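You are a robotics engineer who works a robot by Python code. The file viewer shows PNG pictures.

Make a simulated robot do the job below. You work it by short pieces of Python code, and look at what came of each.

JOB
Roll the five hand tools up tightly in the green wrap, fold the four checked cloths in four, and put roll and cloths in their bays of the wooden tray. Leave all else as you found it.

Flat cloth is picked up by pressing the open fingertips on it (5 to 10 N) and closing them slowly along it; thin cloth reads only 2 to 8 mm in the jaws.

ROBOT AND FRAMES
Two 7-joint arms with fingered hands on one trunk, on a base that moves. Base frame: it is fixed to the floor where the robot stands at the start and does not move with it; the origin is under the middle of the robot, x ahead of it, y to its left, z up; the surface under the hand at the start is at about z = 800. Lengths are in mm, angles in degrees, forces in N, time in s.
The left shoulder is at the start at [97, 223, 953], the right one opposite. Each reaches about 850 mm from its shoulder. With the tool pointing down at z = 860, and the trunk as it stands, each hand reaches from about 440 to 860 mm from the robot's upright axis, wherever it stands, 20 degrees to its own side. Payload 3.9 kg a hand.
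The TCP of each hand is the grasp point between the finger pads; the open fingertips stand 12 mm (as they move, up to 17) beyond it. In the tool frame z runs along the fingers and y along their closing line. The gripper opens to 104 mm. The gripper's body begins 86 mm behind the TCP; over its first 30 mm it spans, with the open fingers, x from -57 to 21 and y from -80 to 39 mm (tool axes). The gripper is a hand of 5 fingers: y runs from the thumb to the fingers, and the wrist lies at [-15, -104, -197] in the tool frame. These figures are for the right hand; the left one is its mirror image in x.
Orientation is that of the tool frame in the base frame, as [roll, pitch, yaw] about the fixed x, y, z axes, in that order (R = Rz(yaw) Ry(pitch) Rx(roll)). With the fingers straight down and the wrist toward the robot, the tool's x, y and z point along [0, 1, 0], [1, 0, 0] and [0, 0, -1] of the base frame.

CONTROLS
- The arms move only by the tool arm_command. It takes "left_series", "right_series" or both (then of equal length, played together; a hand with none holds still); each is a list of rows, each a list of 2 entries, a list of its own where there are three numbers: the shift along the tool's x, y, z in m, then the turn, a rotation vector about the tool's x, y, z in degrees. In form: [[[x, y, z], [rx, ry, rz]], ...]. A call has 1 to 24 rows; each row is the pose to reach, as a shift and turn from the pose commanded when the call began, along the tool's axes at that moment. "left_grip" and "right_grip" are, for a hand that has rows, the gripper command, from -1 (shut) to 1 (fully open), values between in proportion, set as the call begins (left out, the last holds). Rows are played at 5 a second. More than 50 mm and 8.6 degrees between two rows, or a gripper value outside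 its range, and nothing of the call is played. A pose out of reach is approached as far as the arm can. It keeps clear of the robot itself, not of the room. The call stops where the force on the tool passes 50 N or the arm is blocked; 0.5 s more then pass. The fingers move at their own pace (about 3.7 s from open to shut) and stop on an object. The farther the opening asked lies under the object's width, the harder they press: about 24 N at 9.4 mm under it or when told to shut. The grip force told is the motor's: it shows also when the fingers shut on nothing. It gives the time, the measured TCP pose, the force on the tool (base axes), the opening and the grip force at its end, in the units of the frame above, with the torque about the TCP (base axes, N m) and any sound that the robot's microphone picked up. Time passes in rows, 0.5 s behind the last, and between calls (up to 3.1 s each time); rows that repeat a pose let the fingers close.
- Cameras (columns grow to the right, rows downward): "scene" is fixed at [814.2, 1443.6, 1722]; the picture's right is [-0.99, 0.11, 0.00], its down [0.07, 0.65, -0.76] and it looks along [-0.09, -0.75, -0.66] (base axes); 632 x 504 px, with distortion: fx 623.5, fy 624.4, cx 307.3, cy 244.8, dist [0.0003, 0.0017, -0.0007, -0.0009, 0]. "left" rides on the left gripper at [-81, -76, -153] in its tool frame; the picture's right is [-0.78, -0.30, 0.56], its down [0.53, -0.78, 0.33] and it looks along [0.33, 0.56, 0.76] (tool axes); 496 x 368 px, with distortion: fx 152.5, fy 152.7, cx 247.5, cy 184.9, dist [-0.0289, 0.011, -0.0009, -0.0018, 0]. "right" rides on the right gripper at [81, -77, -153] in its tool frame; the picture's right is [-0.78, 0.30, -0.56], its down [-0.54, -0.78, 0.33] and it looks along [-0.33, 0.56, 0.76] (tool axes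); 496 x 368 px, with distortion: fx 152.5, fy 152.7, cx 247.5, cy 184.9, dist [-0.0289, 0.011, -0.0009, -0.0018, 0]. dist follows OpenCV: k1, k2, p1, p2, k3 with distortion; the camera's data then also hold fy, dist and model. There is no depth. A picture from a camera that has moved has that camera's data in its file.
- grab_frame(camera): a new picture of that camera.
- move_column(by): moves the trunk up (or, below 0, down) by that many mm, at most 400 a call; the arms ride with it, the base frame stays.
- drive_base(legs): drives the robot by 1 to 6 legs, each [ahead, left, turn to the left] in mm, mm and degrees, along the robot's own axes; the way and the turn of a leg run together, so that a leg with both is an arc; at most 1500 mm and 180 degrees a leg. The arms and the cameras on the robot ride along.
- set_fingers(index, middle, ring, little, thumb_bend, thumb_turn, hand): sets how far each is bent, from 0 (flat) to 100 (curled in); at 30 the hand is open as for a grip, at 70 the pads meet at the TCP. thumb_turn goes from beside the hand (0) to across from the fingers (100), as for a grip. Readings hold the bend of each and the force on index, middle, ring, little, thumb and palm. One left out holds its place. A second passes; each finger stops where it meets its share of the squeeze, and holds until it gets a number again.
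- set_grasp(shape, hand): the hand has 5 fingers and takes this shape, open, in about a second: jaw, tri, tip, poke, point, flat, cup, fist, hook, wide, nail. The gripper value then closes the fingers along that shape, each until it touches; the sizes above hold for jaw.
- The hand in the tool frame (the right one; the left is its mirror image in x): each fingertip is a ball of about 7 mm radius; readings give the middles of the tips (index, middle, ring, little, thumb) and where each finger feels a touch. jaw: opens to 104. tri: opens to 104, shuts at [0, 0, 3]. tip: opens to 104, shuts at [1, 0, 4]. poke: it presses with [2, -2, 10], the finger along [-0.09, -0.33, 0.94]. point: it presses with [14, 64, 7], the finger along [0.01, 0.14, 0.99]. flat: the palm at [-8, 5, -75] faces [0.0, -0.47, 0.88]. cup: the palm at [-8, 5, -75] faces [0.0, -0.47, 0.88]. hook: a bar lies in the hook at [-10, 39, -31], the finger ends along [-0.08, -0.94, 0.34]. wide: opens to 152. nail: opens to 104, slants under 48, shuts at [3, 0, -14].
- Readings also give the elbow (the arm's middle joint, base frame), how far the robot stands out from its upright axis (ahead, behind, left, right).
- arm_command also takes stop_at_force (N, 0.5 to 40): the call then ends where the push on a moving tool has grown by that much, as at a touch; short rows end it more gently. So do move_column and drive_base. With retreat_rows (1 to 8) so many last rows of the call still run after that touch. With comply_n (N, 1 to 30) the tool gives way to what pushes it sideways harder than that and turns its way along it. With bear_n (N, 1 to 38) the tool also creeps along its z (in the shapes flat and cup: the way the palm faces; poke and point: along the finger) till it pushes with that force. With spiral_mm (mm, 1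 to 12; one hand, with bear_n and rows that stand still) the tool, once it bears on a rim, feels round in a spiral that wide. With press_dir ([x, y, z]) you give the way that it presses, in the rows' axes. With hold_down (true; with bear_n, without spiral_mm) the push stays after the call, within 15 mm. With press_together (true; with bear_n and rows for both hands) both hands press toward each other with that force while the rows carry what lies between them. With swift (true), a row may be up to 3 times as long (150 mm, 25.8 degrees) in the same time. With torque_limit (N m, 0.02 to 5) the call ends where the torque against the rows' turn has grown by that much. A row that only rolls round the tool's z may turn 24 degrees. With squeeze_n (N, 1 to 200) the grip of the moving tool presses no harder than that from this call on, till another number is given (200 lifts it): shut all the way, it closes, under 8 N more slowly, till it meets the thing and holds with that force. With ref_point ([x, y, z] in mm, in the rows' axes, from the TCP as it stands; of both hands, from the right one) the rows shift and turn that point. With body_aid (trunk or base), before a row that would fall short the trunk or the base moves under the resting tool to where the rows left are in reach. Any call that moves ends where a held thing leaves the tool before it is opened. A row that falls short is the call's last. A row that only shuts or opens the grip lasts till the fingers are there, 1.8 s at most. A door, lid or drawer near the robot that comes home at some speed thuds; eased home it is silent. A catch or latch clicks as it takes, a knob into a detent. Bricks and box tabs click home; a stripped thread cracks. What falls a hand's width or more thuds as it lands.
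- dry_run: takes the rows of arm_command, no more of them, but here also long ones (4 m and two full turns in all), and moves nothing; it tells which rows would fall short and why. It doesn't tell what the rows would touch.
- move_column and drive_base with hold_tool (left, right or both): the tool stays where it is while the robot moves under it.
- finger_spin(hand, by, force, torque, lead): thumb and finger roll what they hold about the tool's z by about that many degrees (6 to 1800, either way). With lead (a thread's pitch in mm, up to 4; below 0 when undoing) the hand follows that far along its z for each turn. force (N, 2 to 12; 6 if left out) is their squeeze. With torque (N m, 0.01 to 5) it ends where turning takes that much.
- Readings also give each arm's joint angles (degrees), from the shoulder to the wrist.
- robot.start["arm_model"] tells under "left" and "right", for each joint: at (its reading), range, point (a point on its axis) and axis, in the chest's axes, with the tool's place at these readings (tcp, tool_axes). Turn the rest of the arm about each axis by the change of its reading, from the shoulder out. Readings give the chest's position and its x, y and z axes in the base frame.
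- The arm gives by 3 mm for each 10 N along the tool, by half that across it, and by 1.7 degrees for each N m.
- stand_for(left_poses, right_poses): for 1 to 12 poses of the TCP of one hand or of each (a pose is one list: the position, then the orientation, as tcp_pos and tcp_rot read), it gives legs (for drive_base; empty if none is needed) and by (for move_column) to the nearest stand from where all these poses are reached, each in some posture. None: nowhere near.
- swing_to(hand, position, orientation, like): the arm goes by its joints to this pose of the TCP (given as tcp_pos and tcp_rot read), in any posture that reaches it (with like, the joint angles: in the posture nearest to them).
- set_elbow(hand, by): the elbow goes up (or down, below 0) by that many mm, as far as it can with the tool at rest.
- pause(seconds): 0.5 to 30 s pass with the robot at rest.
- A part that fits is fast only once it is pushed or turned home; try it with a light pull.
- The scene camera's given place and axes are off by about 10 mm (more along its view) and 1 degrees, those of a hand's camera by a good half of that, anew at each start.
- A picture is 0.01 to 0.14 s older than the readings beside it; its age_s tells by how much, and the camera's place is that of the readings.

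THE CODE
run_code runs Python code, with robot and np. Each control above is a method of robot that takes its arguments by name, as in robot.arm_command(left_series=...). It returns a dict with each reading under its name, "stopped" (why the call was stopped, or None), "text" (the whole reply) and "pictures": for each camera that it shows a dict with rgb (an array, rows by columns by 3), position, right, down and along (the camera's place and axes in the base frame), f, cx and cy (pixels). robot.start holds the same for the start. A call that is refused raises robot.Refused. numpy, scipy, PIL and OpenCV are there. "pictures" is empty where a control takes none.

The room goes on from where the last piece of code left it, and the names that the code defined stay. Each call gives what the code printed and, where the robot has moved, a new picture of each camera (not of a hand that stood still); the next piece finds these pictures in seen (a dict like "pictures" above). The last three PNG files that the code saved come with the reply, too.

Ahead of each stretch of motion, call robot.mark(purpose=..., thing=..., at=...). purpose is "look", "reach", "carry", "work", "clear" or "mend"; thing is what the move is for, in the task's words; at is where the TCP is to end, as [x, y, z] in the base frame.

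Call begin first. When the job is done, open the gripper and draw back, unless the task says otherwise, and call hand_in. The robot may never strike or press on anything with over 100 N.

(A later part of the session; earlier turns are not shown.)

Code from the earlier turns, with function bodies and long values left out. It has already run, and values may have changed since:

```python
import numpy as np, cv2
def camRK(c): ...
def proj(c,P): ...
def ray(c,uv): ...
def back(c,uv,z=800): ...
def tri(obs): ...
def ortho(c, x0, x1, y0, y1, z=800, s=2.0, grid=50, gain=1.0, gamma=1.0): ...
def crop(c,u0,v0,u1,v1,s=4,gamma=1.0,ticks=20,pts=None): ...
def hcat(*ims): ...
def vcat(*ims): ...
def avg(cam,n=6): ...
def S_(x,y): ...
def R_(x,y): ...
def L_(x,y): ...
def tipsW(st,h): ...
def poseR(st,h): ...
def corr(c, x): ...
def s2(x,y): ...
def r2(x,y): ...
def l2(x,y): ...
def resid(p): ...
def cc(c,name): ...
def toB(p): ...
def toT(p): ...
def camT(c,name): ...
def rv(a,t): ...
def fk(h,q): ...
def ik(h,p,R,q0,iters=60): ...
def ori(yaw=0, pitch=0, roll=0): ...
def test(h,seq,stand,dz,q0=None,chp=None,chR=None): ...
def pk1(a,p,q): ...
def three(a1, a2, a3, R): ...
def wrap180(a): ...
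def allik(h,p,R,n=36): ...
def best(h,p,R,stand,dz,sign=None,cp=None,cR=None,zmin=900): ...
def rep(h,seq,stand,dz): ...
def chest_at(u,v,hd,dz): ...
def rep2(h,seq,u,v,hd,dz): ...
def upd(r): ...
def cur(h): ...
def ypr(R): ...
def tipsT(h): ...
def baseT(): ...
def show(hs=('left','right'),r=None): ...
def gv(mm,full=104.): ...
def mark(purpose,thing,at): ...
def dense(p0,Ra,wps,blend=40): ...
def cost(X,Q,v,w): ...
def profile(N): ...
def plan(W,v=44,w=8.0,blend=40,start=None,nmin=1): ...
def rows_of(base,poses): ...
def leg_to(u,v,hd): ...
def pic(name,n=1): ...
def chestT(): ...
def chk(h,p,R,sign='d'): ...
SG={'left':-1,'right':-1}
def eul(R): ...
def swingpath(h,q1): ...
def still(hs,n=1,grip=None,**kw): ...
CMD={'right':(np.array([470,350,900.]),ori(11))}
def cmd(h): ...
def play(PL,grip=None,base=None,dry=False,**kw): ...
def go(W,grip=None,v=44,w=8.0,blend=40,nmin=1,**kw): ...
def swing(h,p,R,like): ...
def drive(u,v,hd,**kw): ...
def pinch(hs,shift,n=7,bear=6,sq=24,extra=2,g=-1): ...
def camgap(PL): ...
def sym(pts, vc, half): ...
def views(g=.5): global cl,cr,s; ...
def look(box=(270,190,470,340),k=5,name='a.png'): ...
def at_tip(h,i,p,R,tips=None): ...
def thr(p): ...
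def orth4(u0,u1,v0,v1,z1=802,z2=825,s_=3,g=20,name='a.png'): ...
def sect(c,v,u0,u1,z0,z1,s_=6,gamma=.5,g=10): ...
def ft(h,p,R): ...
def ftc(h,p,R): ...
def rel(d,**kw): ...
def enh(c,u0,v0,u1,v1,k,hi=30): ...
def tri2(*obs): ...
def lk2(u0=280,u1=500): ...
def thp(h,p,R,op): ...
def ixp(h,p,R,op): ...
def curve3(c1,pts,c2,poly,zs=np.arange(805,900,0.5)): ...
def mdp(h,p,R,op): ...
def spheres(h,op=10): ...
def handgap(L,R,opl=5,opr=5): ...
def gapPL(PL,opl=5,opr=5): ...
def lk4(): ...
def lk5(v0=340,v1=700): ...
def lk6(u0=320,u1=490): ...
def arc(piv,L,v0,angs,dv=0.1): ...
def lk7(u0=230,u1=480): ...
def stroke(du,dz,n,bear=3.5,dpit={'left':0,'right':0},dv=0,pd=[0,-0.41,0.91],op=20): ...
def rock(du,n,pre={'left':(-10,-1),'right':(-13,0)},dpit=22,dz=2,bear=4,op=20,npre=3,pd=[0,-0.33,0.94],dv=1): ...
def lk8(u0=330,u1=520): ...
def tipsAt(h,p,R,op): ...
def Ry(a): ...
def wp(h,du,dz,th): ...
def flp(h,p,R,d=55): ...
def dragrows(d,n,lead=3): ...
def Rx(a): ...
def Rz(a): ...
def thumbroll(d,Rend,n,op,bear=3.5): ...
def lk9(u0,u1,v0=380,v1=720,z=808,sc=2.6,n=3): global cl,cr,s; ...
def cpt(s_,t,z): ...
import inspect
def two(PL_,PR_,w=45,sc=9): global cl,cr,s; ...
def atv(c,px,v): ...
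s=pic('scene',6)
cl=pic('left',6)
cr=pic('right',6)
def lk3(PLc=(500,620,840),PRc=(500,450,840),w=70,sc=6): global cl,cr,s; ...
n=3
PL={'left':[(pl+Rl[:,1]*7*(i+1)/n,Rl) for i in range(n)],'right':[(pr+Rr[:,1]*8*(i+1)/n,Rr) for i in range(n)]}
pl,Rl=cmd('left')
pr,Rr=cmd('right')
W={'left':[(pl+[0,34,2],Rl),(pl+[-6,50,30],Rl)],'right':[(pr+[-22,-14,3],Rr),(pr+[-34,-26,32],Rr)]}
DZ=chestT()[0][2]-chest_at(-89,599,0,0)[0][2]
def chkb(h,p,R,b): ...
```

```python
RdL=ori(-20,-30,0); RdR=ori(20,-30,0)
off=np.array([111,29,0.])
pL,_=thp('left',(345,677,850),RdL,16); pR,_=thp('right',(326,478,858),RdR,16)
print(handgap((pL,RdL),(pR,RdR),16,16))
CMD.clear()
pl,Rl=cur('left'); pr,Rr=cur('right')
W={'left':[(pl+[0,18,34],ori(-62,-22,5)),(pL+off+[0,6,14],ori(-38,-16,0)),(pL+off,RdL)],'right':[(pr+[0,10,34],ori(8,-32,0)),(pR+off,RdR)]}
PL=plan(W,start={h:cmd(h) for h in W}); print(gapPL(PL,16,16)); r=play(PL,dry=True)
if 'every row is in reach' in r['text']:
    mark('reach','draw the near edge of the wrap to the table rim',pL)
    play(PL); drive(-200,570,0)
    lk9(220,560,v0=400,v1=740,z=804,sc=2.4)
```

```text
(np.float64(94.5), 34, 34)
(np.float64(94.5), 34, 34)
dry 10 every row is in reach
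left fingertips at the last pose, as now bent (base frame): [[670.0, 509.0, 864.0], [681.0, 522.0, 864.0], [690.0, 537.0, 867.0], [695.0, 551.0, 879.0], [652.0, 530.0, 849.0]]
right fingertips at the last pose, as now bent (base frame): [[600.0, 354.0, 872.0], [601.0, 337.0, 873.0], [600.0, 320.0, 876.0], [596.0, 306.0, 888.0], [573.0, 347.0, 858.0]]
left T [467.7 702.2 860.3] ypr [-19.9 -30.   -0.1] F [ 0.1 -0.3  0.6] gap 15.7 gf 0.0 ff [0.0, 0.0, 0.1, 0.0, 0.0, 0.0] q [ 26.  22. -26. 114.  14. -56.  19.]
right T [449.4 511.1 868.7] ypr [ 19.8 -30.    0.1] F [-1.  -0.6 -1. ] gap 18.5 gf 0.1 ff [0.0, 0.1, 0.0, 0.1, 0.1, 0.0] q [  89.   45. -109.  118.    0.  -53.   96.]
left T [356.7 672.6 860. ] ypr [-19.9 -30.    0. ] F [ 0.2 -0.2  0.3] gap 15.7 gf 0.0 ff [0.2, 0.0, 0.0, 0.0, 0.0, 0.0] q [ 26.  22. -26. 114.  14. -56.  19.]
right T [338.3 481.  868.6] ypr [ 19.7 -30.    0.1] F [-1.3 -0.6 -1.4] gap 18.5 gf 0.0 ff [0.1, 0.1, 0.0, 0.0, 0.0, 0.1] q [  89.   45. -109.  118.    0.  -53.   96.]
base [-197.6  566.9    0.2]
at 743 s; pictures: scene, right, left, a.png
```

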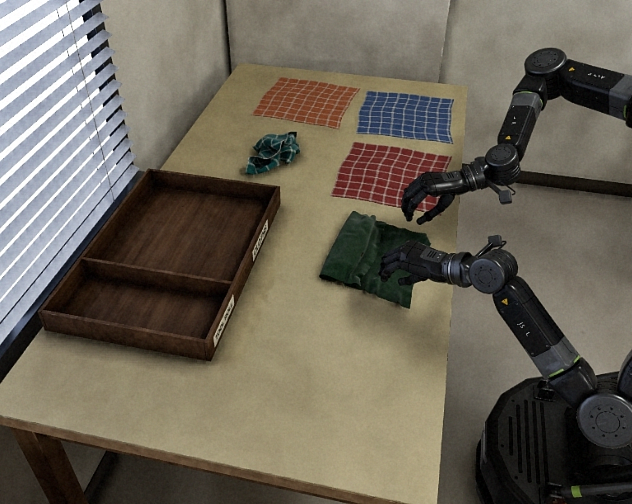

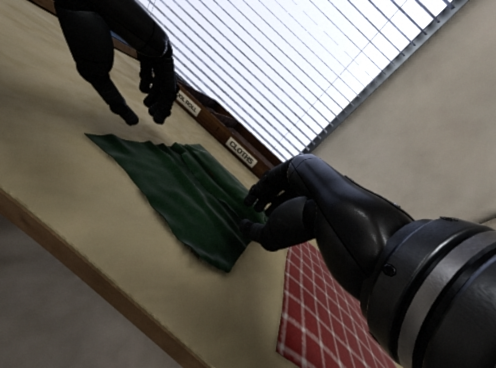

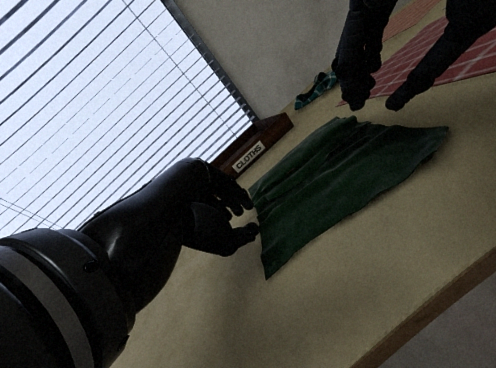

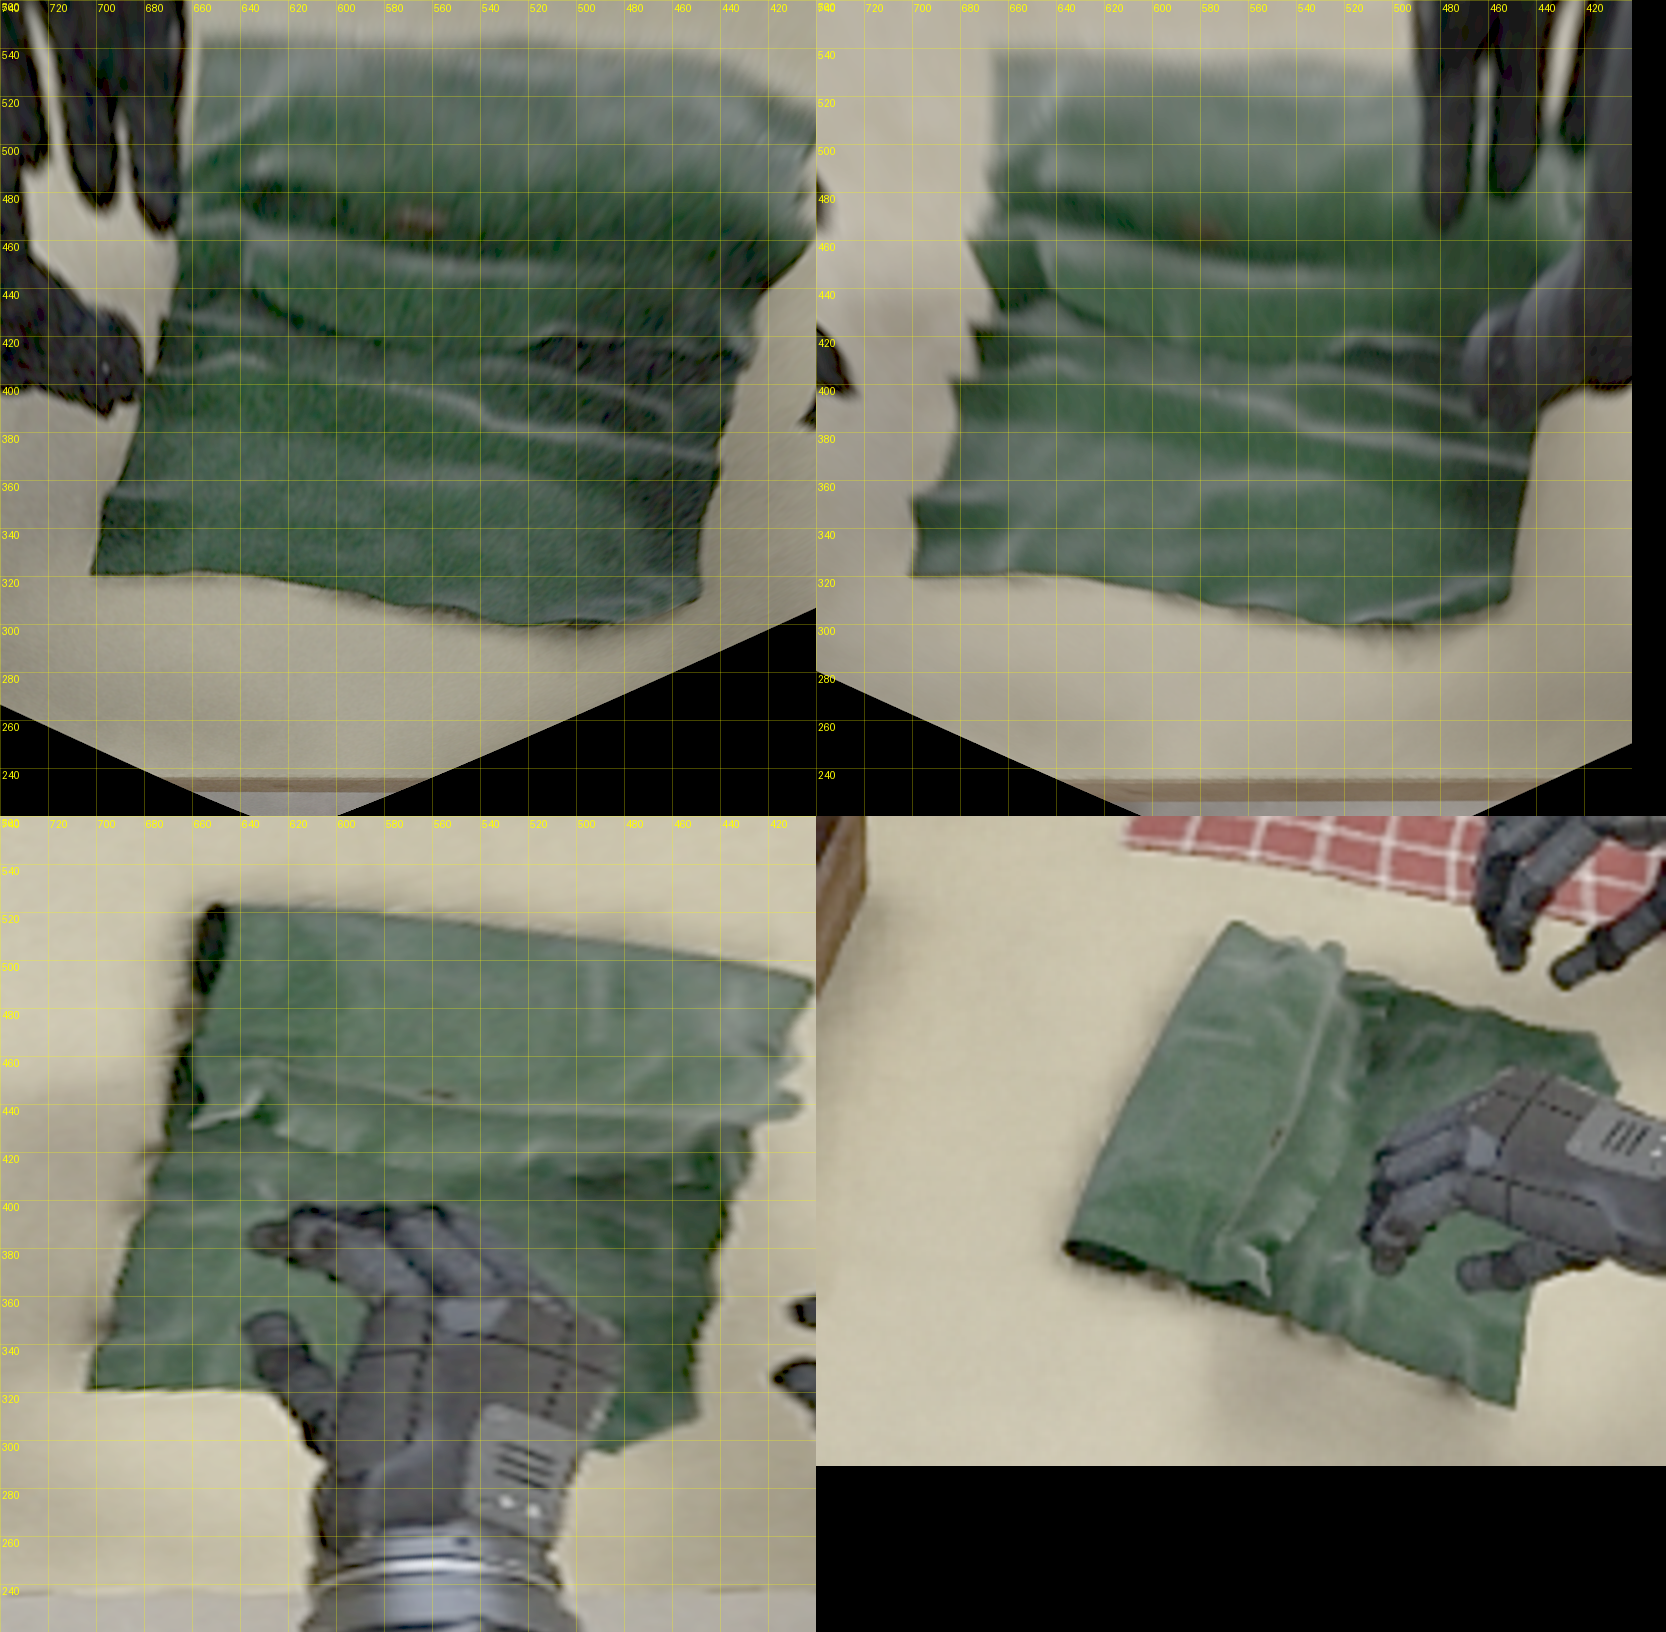

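```python
W={'left':[thp('left',(349,677,816),RdL,15.7)],'right':[thp('right',(331,478,818),RdR,18.5)]}
go(W,v=24)
rel({'left':[0,0,-6],'right':[0,0,-8]},v=5,stop_at_force=2.5)
print(tipsT('left')[4],tipsT('right')[4])
CMD.clear()
tl=tipsT('left')[4]; tr=tipsT('right')[4]
mark('work','draw the near edge of the wrap to the table rim',[255,675,820])
play(dragrows({'left':(246-tl[0],0),'right':(246-tr[0],-1)},12,lead=3),bear_n=3.8,press_dir=[0,-0.5,0.866])
print(tipsT('left')[4],tipsT('right')[4])
lk9(180,480,v0=400,v1=740,z=804,sc=2.4)
```

```text
left T [360.  673.3 826.7] ypr [-19.9 -30.    0. ] F [0.2 0.1 0.8] gap 15.7 gf 0.1 ff [0.0, 0.1, 0.0, 0.0, 0.1, 0.1] q [ 24.  22. -27. 110.  12. -50.  18.]
right T [343.3 482.6 829.4] ypr [ 19.8 -30.    0.1] F [-1.4 -0.3 -1. ] gap 18.5 gf 0.1 ff [0.0, 0.0, 0.0, 0.0, 0.0, 0.0] q [  83.   43. -108.  114.   -6.  -52.   98.]
left T [360.3 673.4 820.9] ypr [-19.9 -30.    0. ] F [-0.  -0.3  0.9] gap 15.7 gf 0.0 ff [0.0, 0.1, 0.0, 0.0, 0.0, 0.0] q [ 23.  22. -27. 110.  12. -49.  18.]
right T [343.  482.6 821.9] ypr [ 19.8 -30.1   0.1] F [-1.1 -0.5 -1.2] gap 18.5 gf 0.0 ff [0.0, 0.1, 0.1, 0.0, 0.1, 0.0] q [  83.   43. -109.  113.   -8.  -52.  100.]
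[349.1 677.  810.4] [331.7 478.6 810.8]
left T [256.5 673.5 821.4] ypr [-19.9 -30.2   0. ] F [ 1.6 -0.1  4.2] gap 13.6 gf 0.1 ff [0.0, 0.0, 0.1, 0.0, 2.1, 0.0] q [  7.  24. -25. 129.   4. -53.  21.]
right T [259.  481.2 820.8] ypr [ 19.9 -30.4  -0. ] F [ 0.3 -1.   5. ] gap 18.5 gf 0.1 ff [0.0, 0.1, 0.0, 0.0, 1.8, 0.0] q [  76.   48. -109.  128.  -14.  -64.   98.]
[245.3 677.1 810.8] [246.6 476.2 808.8]
at 749 s; pictures: scene, right, left, a.png
```

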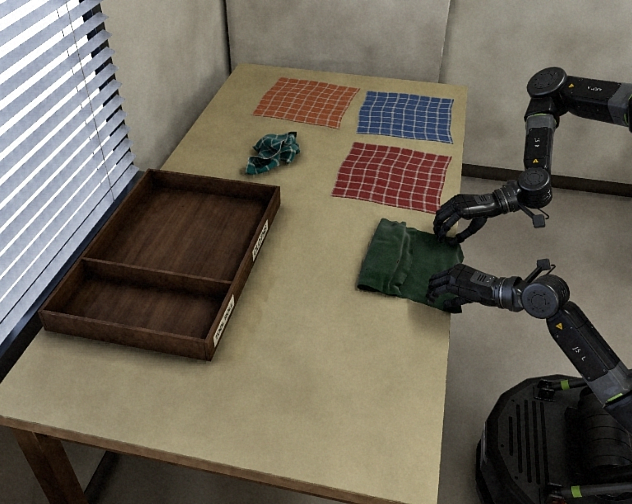

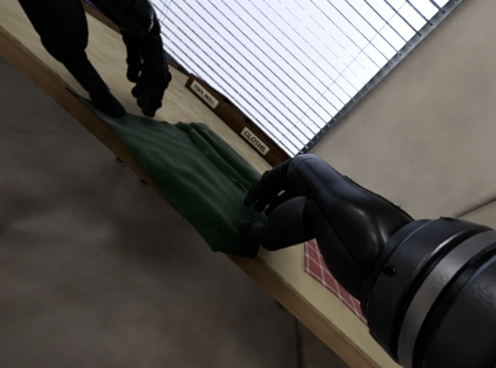

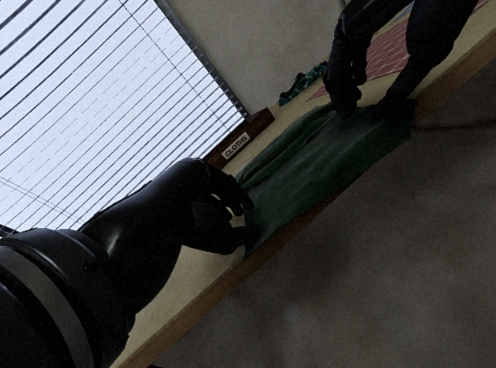

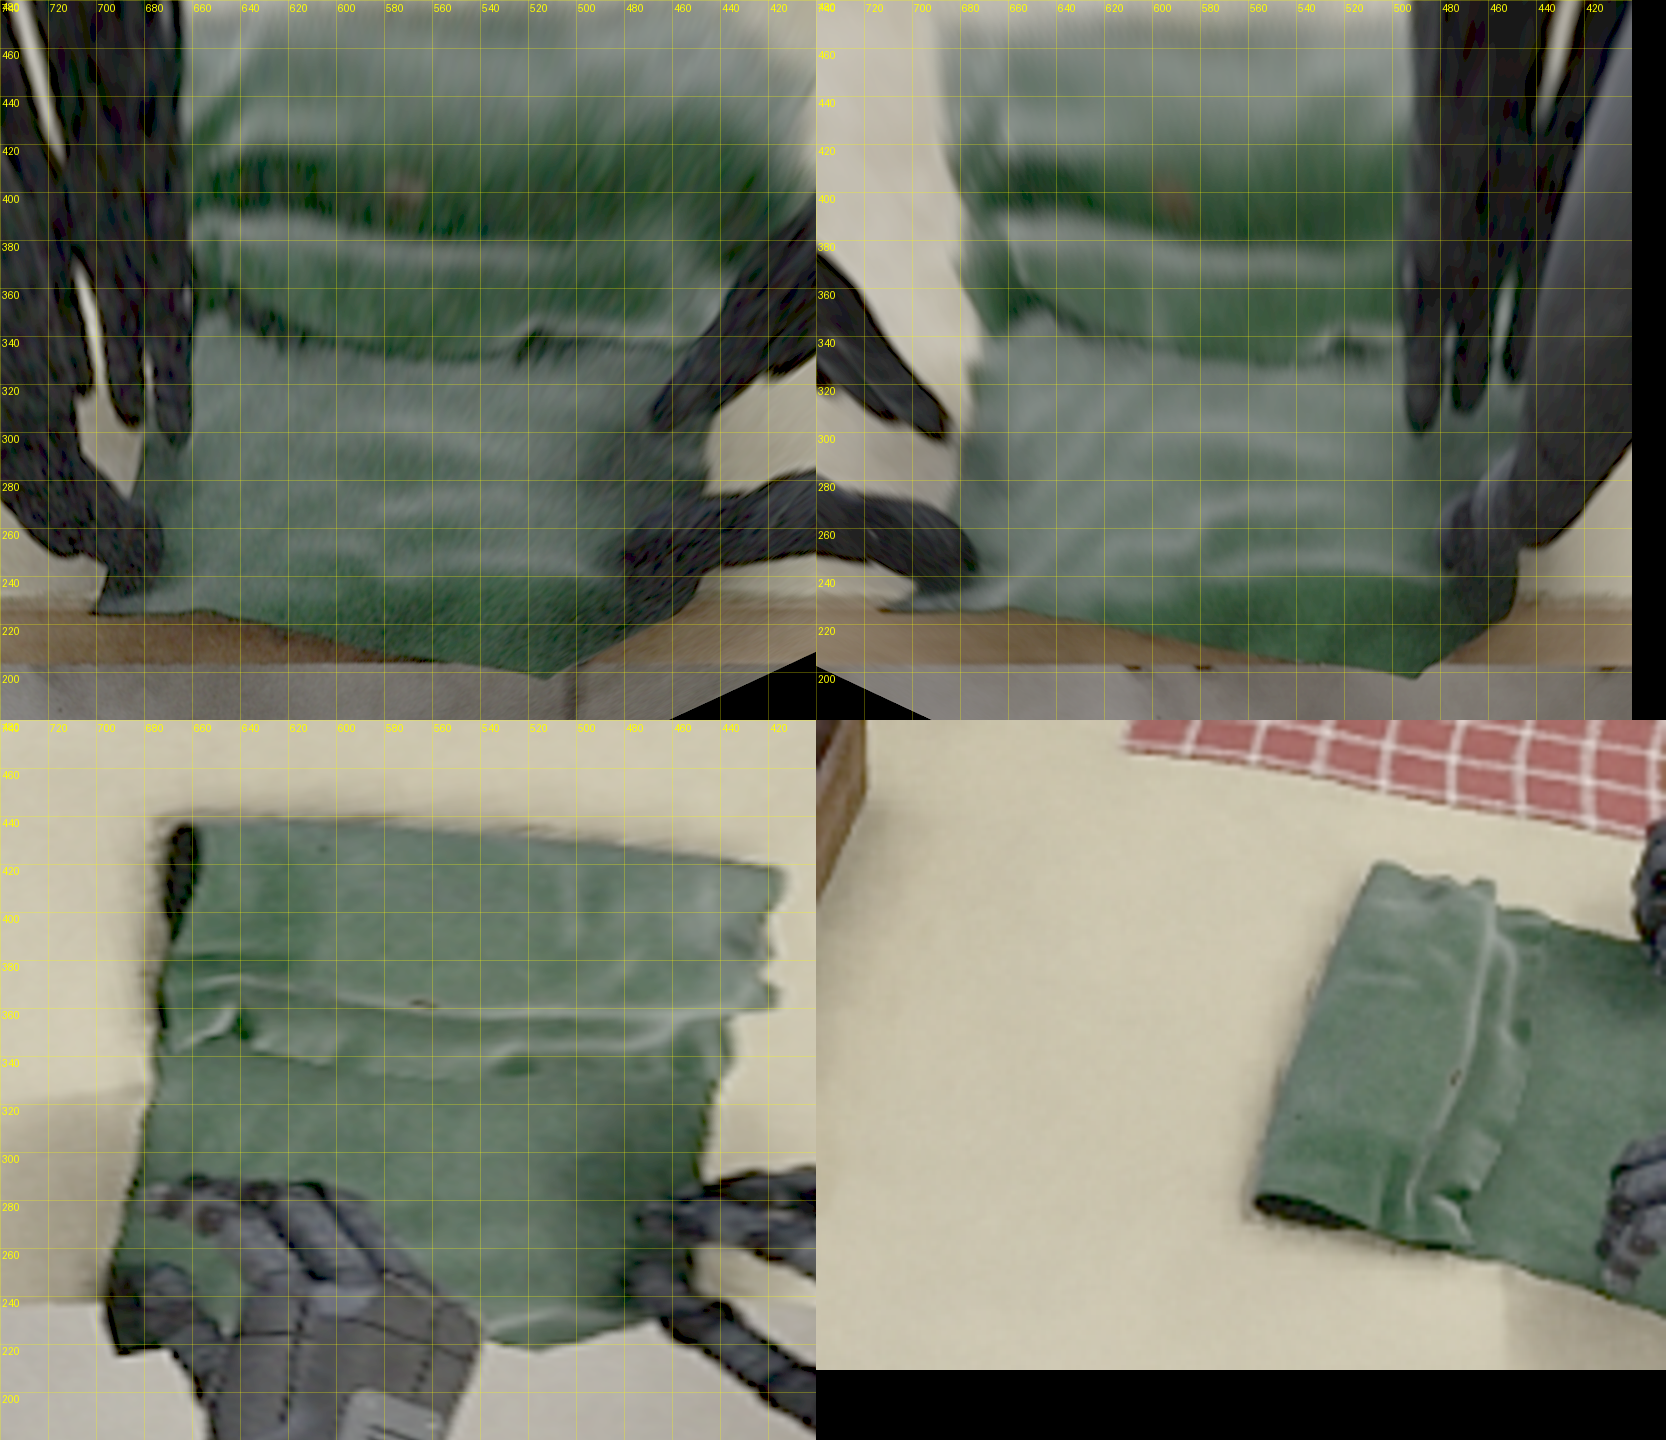

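```python
CMD.clear()
pr,Rr=cur('right')
go({'right':[(pr+[2,0,9],Rr),(pr+[16,0,9],Rr),(pr+[17,0,2.5],Rr)]},v=10,blend=5)
CMD.clear()
play(dragrows({'right':(-17,0)},4,lead=2),bear_n=3.8,press_dir=[0,-0.5,0.866])
print(tipsT('right')[4])
CMD.clear()
pl,Rl=cur('left'); pr,Rr=cur('right')
ReL=ori(-15,-52,0); ReR=ori(15,-52,0)
W={'left':[(pl+[0,0,16],Rl),thp('left',(196,678,812),ReL,30)],'right':[(pr+[0,0,16],Rr),thp('right',(192,472,812),ReR,30)]}
PL=plan(W,v=30,start={h:cur(h) for h in W}); print(gapPL(PL,30,30)); r=play(PL,dry=True)
if 'every row is in reach' in r['text']:
    mark('reach','grip the near edge of the wrap',[222,678,806])
    play(PL,grip={'left':gv(30),'right':gv(30)})
    two((222,680,802),(222,472,802),w=50,sc=8)
```

```text
right T [274.3 481.1 821. ] ypr [ 19.9 -30.    0.1] F [-1.5 -0.7  0.9] gap 17.1 gf 0.0 ff [0.1, 0.1, 0.1, 0.0, 0.1, 0.0] q [  76.   47. -108.  126.  -12.  -61.   97.]
right T [258.4 481.3 819.1] ypr [ 20.  -30.3  -0.1] F [ 0.4 -0.6  4. ] gap 17.8 gf 0.0 ff [0.0, 0.1, 0.0, 0.0, 1.3, 0.0] q [  75.   48. -108.  128.  -14.  -63.   97.]
[247.7 477.3 809.1]
(np.float64(86.8), 34, 34)
dry 5 every row is in reach
left fingertips at the last pose, as now bent (base frame): [[414.0, 565.0, 839.0], [423.0, 580.0, 839.0], [430.0, 596.0, 841.0], [431.0, 612.0, 850.0], [401.0, 581.0, 815.0]]
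right fingertips at the last pose, as now bent (base frame): [[353.0, 394.0, 838.0], [352.0, 377.0, 839.0], [348.0, 360.0, 841.0], [340.0, 347.0, 850.0], [333.0, 389.0, 815.0]]
left T [208.5 675.1 829.5] ypr [-15.2 -52.    0. ] F [-0.3 -0.5  0.9] gap 29.0 gf 0.1 ff [0.1, 0.0, 0.0, 0.0, 0.0, 0.0] q [-19.  13. -18. 130. -22. -16.  25.]
right T [203.3 473.8 829.2] ypr [ 15.  -52.1   0.2] F [-1.8  0.1 -1.7] gap 32.2 gf 0.1 ff [0.0, 0.0, 0.0, 0.0, 0.0, 0.1] q [  57.   48. -112.  130.  -56.  -82.  106.]
at 754 s; pictures: scene, right, left, b.png
```

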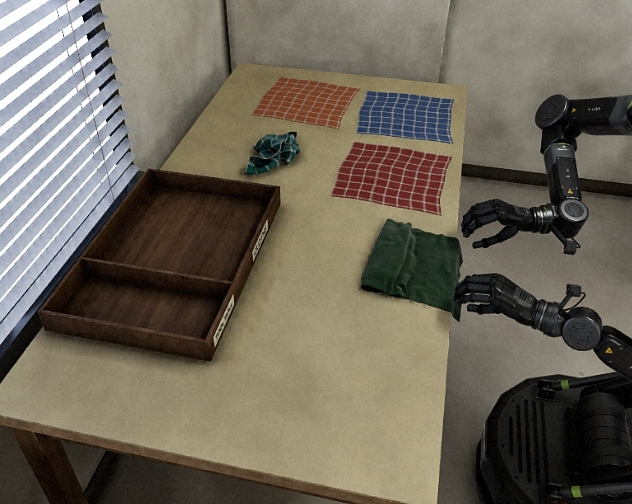

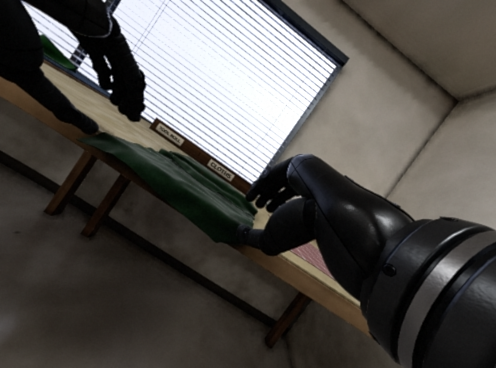

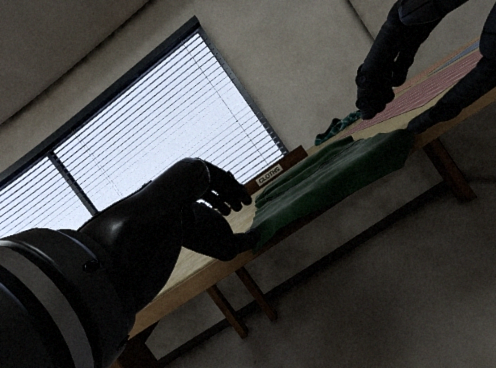

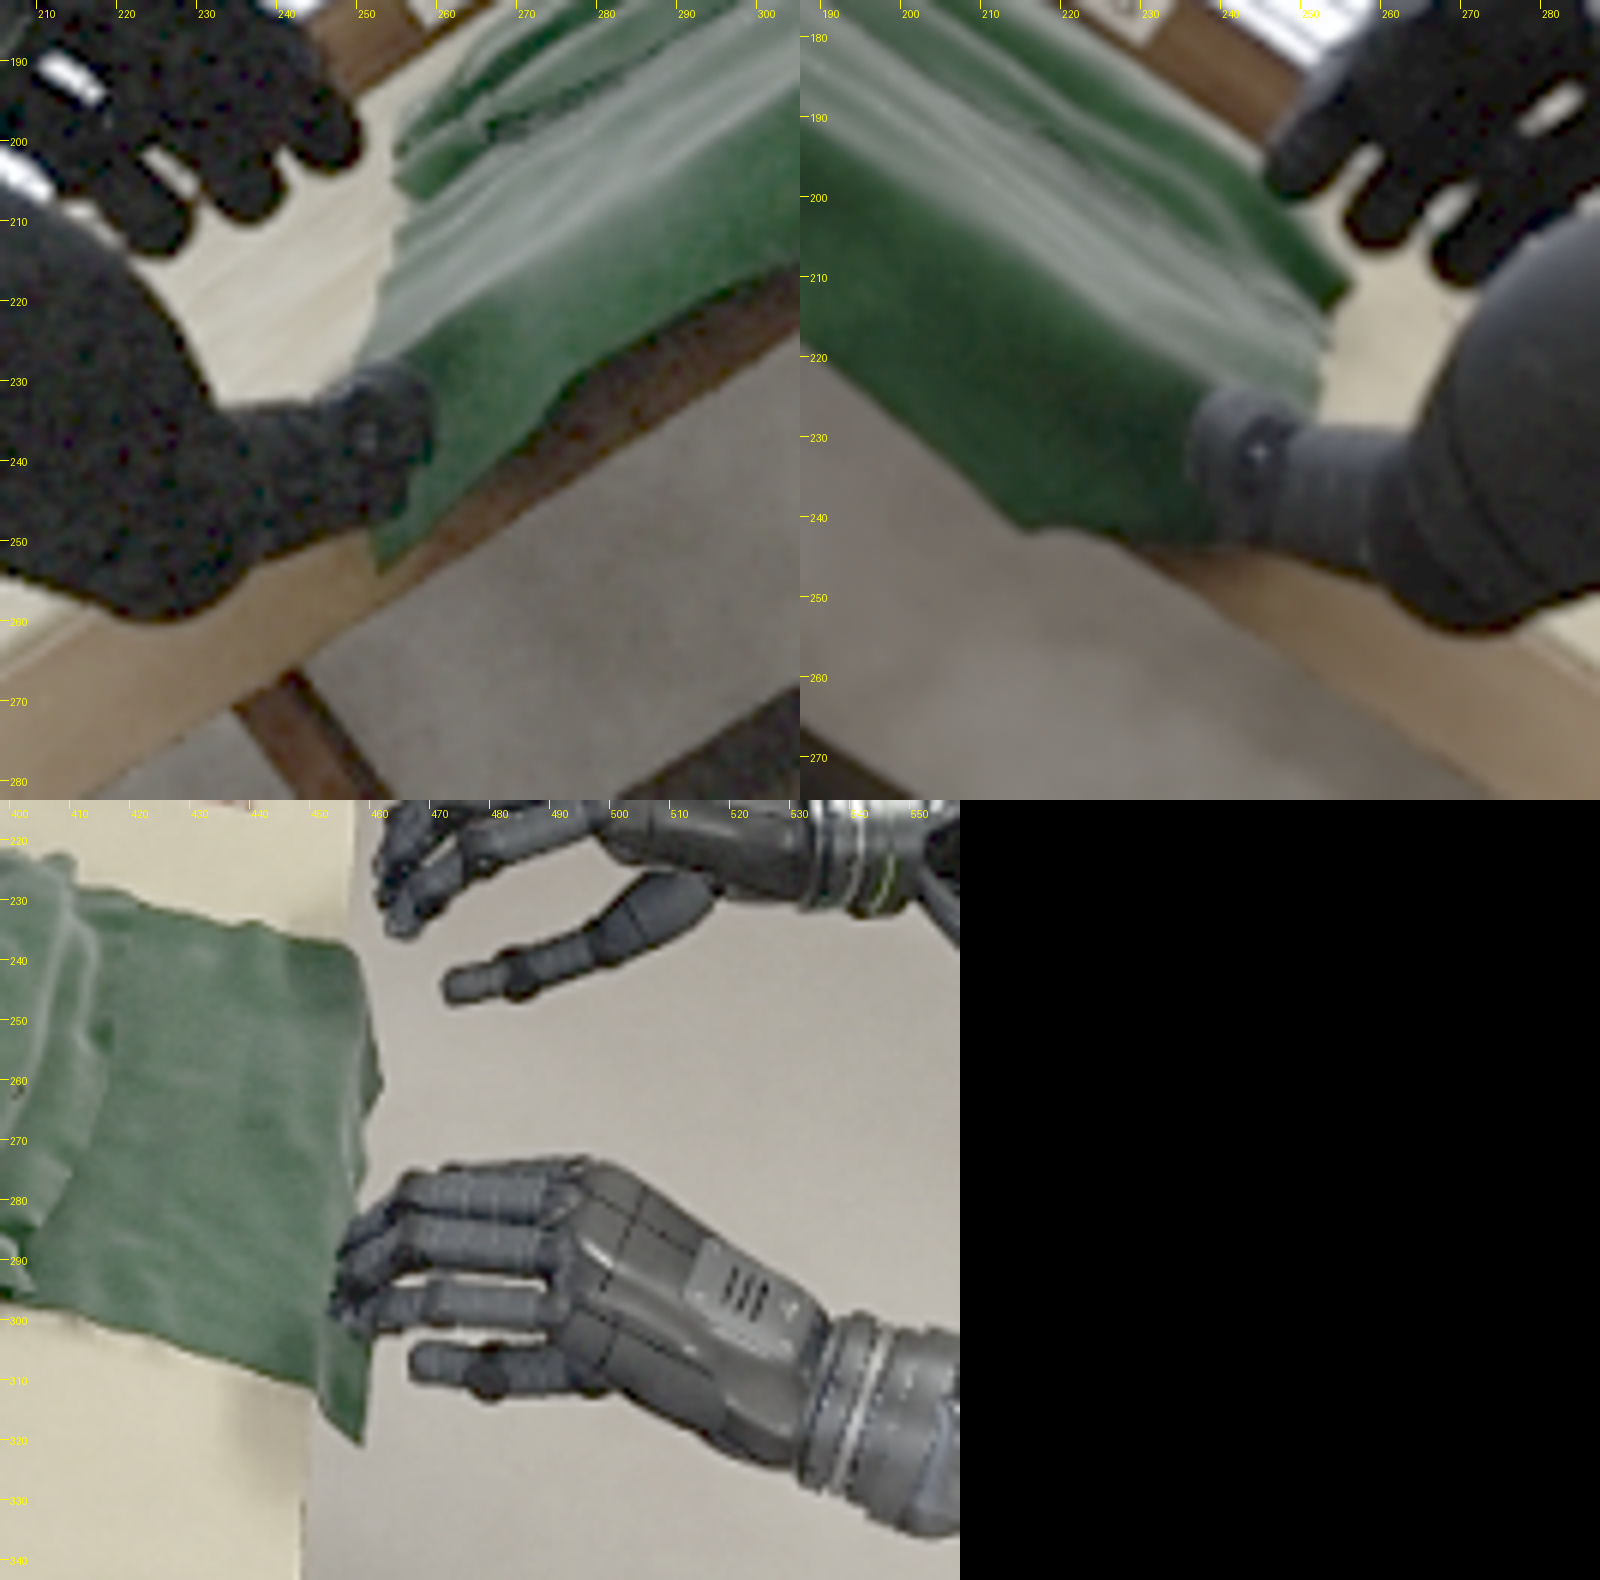

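```python
print('L corner',tri2((cl,252.7,254),(s,458.6,321)))
hcat(crop(cl,370,100,450,190,s=9,gamma=.4,ticks=10),crop(cr,60,115,150,205,s=9,gamma=.4,ticks=10)).save('b.png')
for px in ((216,242),(225,242),(238,243.5)):
    print(px,[atv(cr,px,v) for v in (450,470,490,510)])
```

```text
L corner (array([216.8, 697.9, 783.7]), [0.0, 0.0])
(216, 242) [array([516.2, 450. , 628.1]), array([346.4, 470. , 708.8]), array([176.7, 490. , 789.5]), array([  7. , 510. , 870.2])]
(225, 242) [array([369. , 450. , 709.9]), array([249.7, 470. , 762.5]), array([130.5, 490. , 815.2]), array([ 11.3, 510. , 867.8])]
(238, 243.5) [array([258.2, 450. , 768.4]), array([177., 470., 801.]), array([ 95.8, 490. , 833.5]), array([ 14.6, 510. , 866.1])]
at 754 s; pictures: b.png
```

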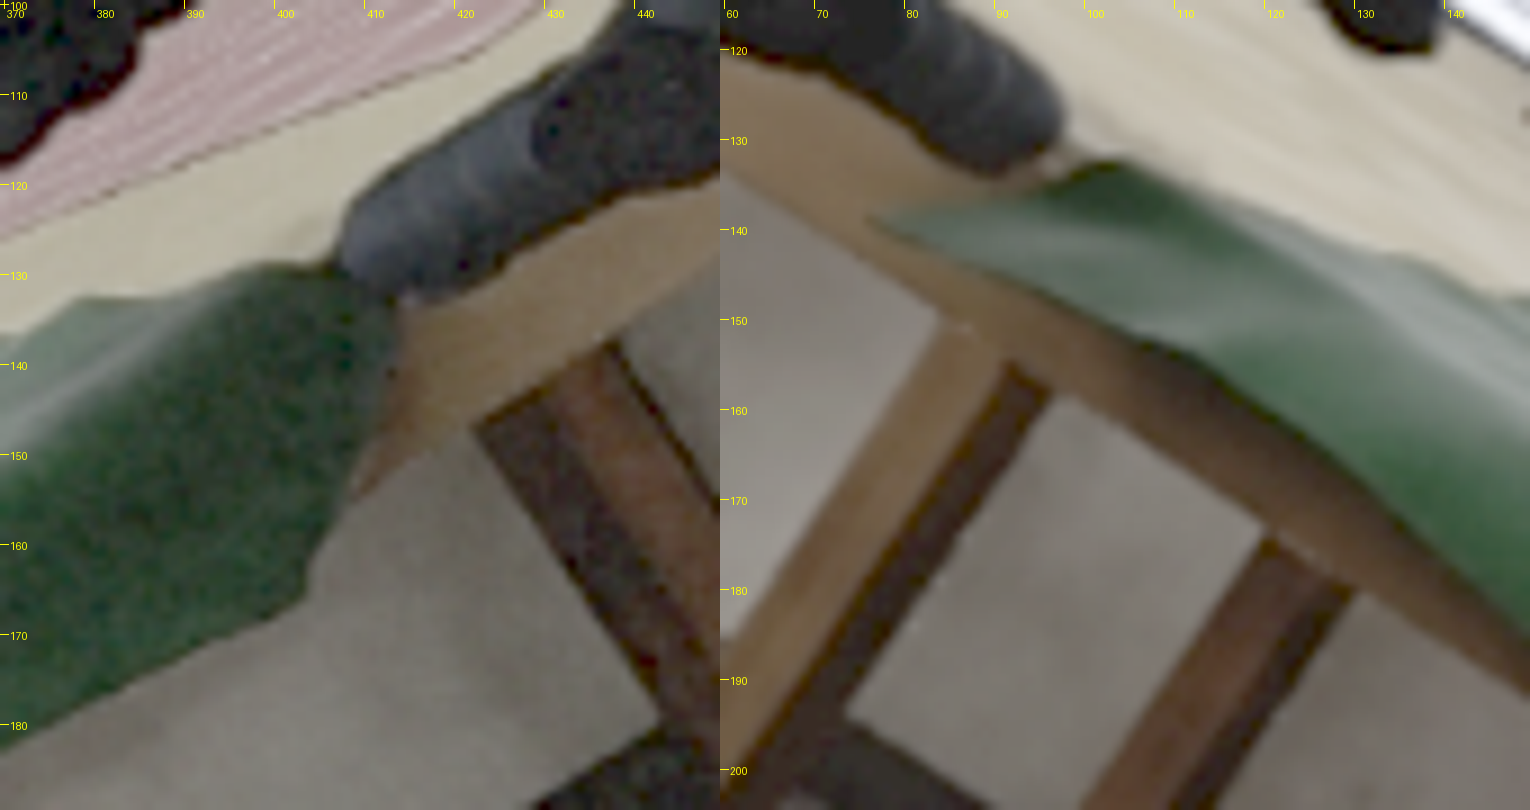

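```python
print('L corner',tri2((cl,252.7,254),(cr,76,139)))
print('L edge',tri2((cl,277,229.5),(cr,111,153.5)))
print('R kink',tri2((cl,403.5,165.5),(cr,216,242)),tri2((s,462.2,260.5),(cr,216,242)))
print('R side',tri2((cl,414,137),(cr,240,243.5)))
def atu(c,px,u):
    o=np.array(c['position'],float); q=np.asarray(back(c,px,700.)).ravel(); d=q-o
    return (o+d*(u-o[0])/d[0]).round(1)
for px in ((264,243.5),(271,237)): print(px,atu(cl,px,218),atu(cl,px,222))
for px in ((225,242),(238,243.5)): print(px,atu(cr,px,218),atu(cr,px,228))
for px in ((407,157),(412,143),(414,137)): print(px,atu(cl,px,218),atu(cl,px,228))
print('table edge', atu(cl,(225,260),237),atu(cl,(228,279),237))
```

```text
L corner (array([215.9, 697.7, 783. ]), [1.0, 1.0])
L edge (array([215.3, 654.4, 792.4]), [1.1, 1.1])
R kink (array([217.7, 485.2, 770.6]), [0.5, 0.5]) (array([215.7, 486.2, 769.8]), [1.4, 1.4])
R side (array([216. , 458.5, 790.2]), [3.2, 3.2])
(264, 243.5) [218.  678.4 786.6] [222.  679.2 785. ]
(271, 237) [218.  666.3 788.7] [222.  666.8 787.1]
(225, 242) [218.  475.3 776.6] [228.  473.6 772.1]
(238, 243.5) [218.  459.9 784.5] [228.  457.4 780.5]
(407, 157) [218.  476.5 777.4] [228.  467.9 772.7]
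(412, 143) [218.  463.3 788.2] [228.  453.9 784.1]
(414, 137) [218.  457.8 792.8] [228.  448.1 789. ]
table edge [237.  742.2 789.6] [237.  755.3 763.8]
at 754 s; pictures: none, as the robot has not moved
```

```python
op=44
W={'left':[thp('left',P,ReL,op) for P in ((199,678,776),(226,680,775),(227,680,788),(226,680,802))],
   'right':[thp('right',P,ReR,op) for P in ((198,468,769),(227,467,768),(228,467,788),(226,467,802))]}
PL=plan(W,v=14,blend=8,start={h:cmd(h) for h in W}); print(gapPL(PL,op,op)); r=play(PL,dry=True)
if 'every row is in reach' in r['text']:
    play(PL,grip={'left':gv(op),'right':gv(op)})
    print(tipsT('left'),tipsT('right'))
    two((222,680,805),(222,468,805),w=50,sc=8)
```

```text
(np.float64(87.1), 34, 34)
dry 9 every row is in reach
left fingertips at the last pose, as now bent (base frame): [[450.0, 554.0, 839.0], [460.0, 568.0, 840.0], [467.0, 583.0, 843.0], [467.0, 600.0, 851.0], [430.0, 574.0, 805.0]]
right fingertips at the last pose, as now bent (base frame): [[392.0, 378.0, 839.0], [391.0, 361.0, 839.0], [388.0, 345.0, 842.0], [379.0, 331.0, 851.0], [363.0, 374.0, 804.0]]
left T [242.8 675.3 825.6] ypr [-15.2 -52.    0. ] F [ 0.1 -0.5  0.8] gap 42.7 gf 0.1 ff [0.1, 0.0, 0.0, 0.0, 0.2, 0.1] q [-12.  13. -18. 125. -20. -18.  26.]
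right T [241.4 470.7 823.8] ypr [ 15.  -52.    0.2] F [-1.8 -0.3 -1.6] gap 44.4 gf 0.1 ff [0.0, 0.0, 0.0, 0.0, 0.0, 0.0] q [  61.   47. -111.  125.  -52.  -77.  110.]
[[261.5 663.7 845.7]
 [265.5 679.9 846.5]
 [267.8 697.7 848.9]
 [263.3 713.8 857.4]
 [226.5 679.8 799.4]] [[259.4 482.6 844.3]
 [264.2 465.  843.6]
 [266.8 449.  847.3]
 [261.9 432.4 855.9]
 [224.8 466.7 797.9]]
at 756 s; pictures: scene, right, left, b.png
```

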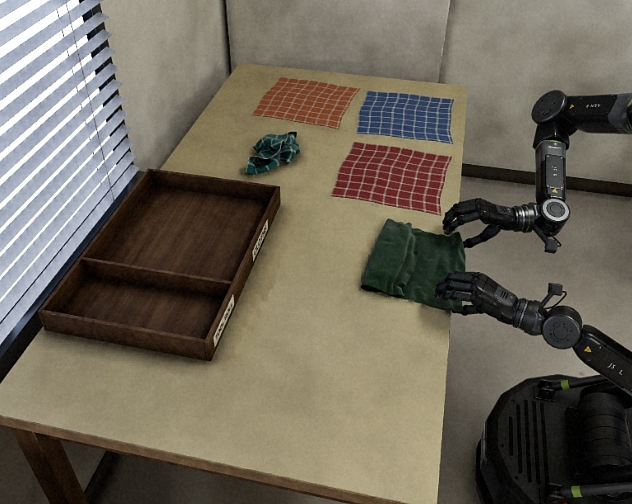

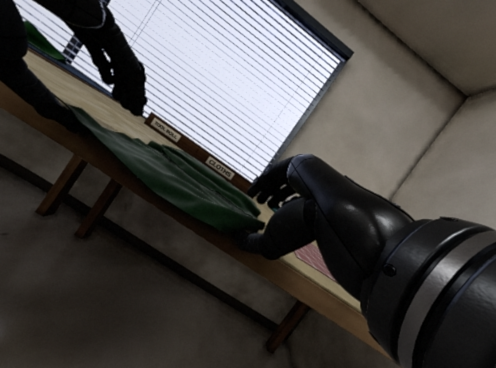

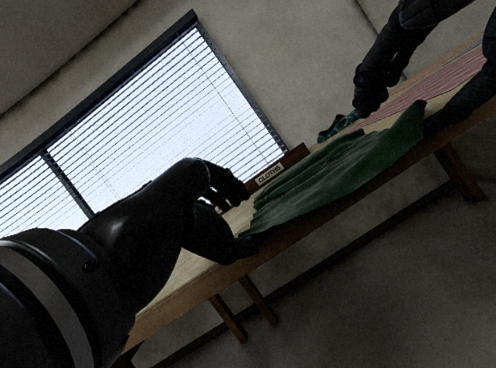

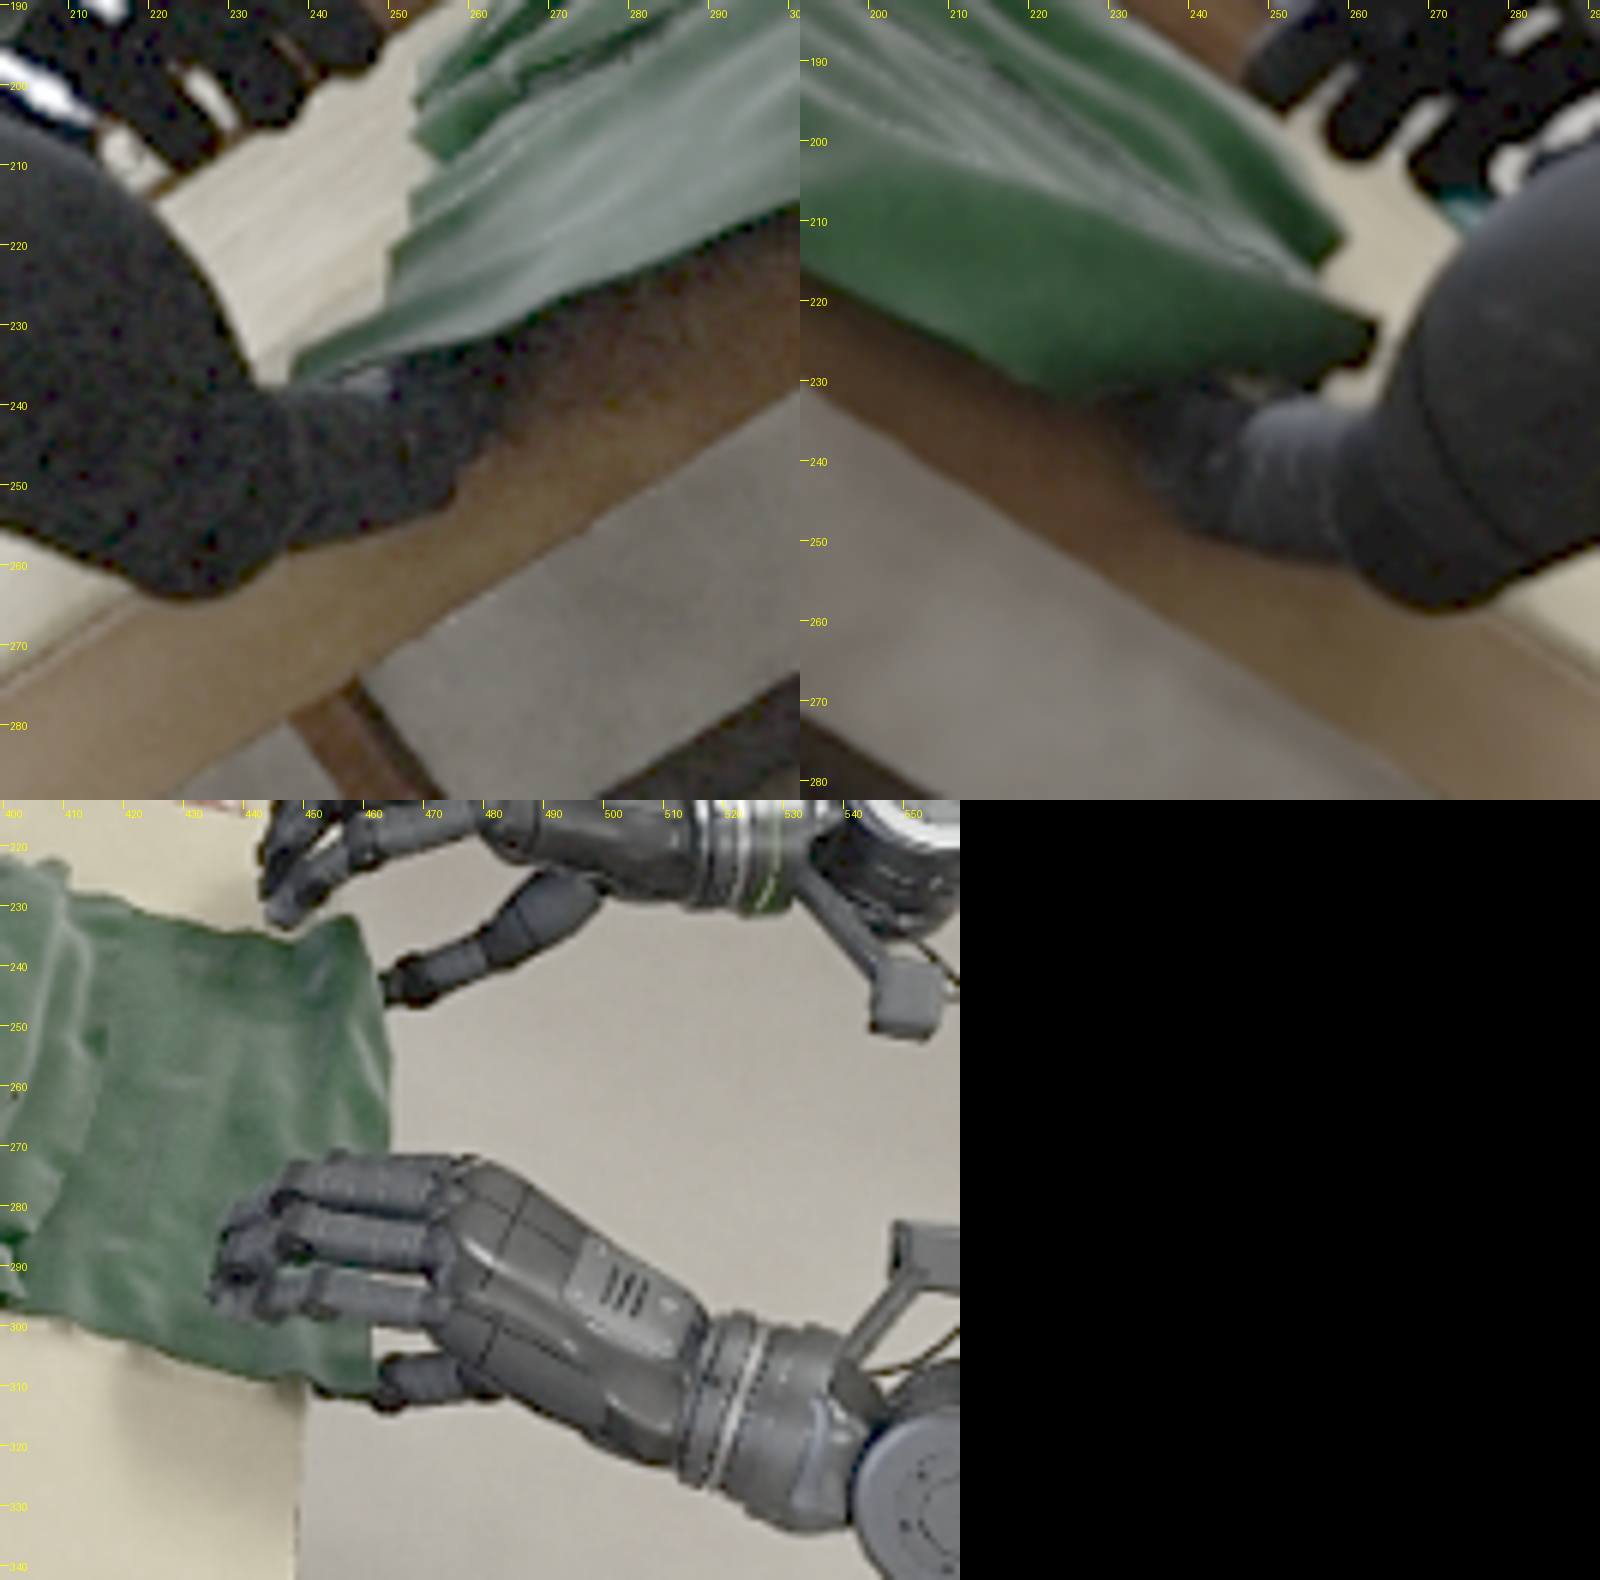

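```python
n=8
PL={}
for h in ('left','right'):
    p,R=cmd(h)
    PL[h]=[(p-R[:,1]*21.5*min(1,(i+1)/(n-1))+np.array([0,0,5.])*min(1,(i+1)/3),R) for i in range(n+1)]
mark('work','pinch the near edge of the wrap',PL['left'][-1][0])
play(PL,grip={'left':-1,'right':-1},squeeze_n=20)
print(tipsT('left'),tipsT('right'))
two((226,680,808),(226,468,808),w=50,sc=8)
```

```text
left T [230.  679.  813.2] ypr [-15.2 -52.    0. ] F [-0.2 -0.5  1.2] gap 0.0 gf 19.9 ff [0.0, 0.0, 0.0, 0.0, 0.0, 0.0] q [-16.  13. -17. 125. -21. -14.  26.]
right T [228.6 466.7 811.8] ypr [ 15.  -52.    0.2] F [-1.8 -0.  -1.6] gap 0.0 gf 10.2 ff [0.1, 0.0, 0.0, 0.0, 0.0, 0.1] q [  58.   48. -112.  125.  -55.  -78.  111.]
[[228.8 671.3 809.9]
 [232.2 688.6 809.4]
 [237.2 705.8 813.2]
 [232.1 722.6 821.3]
 [222.3 680.8 801.1]] [[233.  474.9 812.4]
 [235.6 456.5 810.2]
 [236.3 439.2 811.3]
 [231.6 422.9 821.8]
 [227.1 466.2 802.1]]
at 759 s; pictures: scene, right, left, b.png
```

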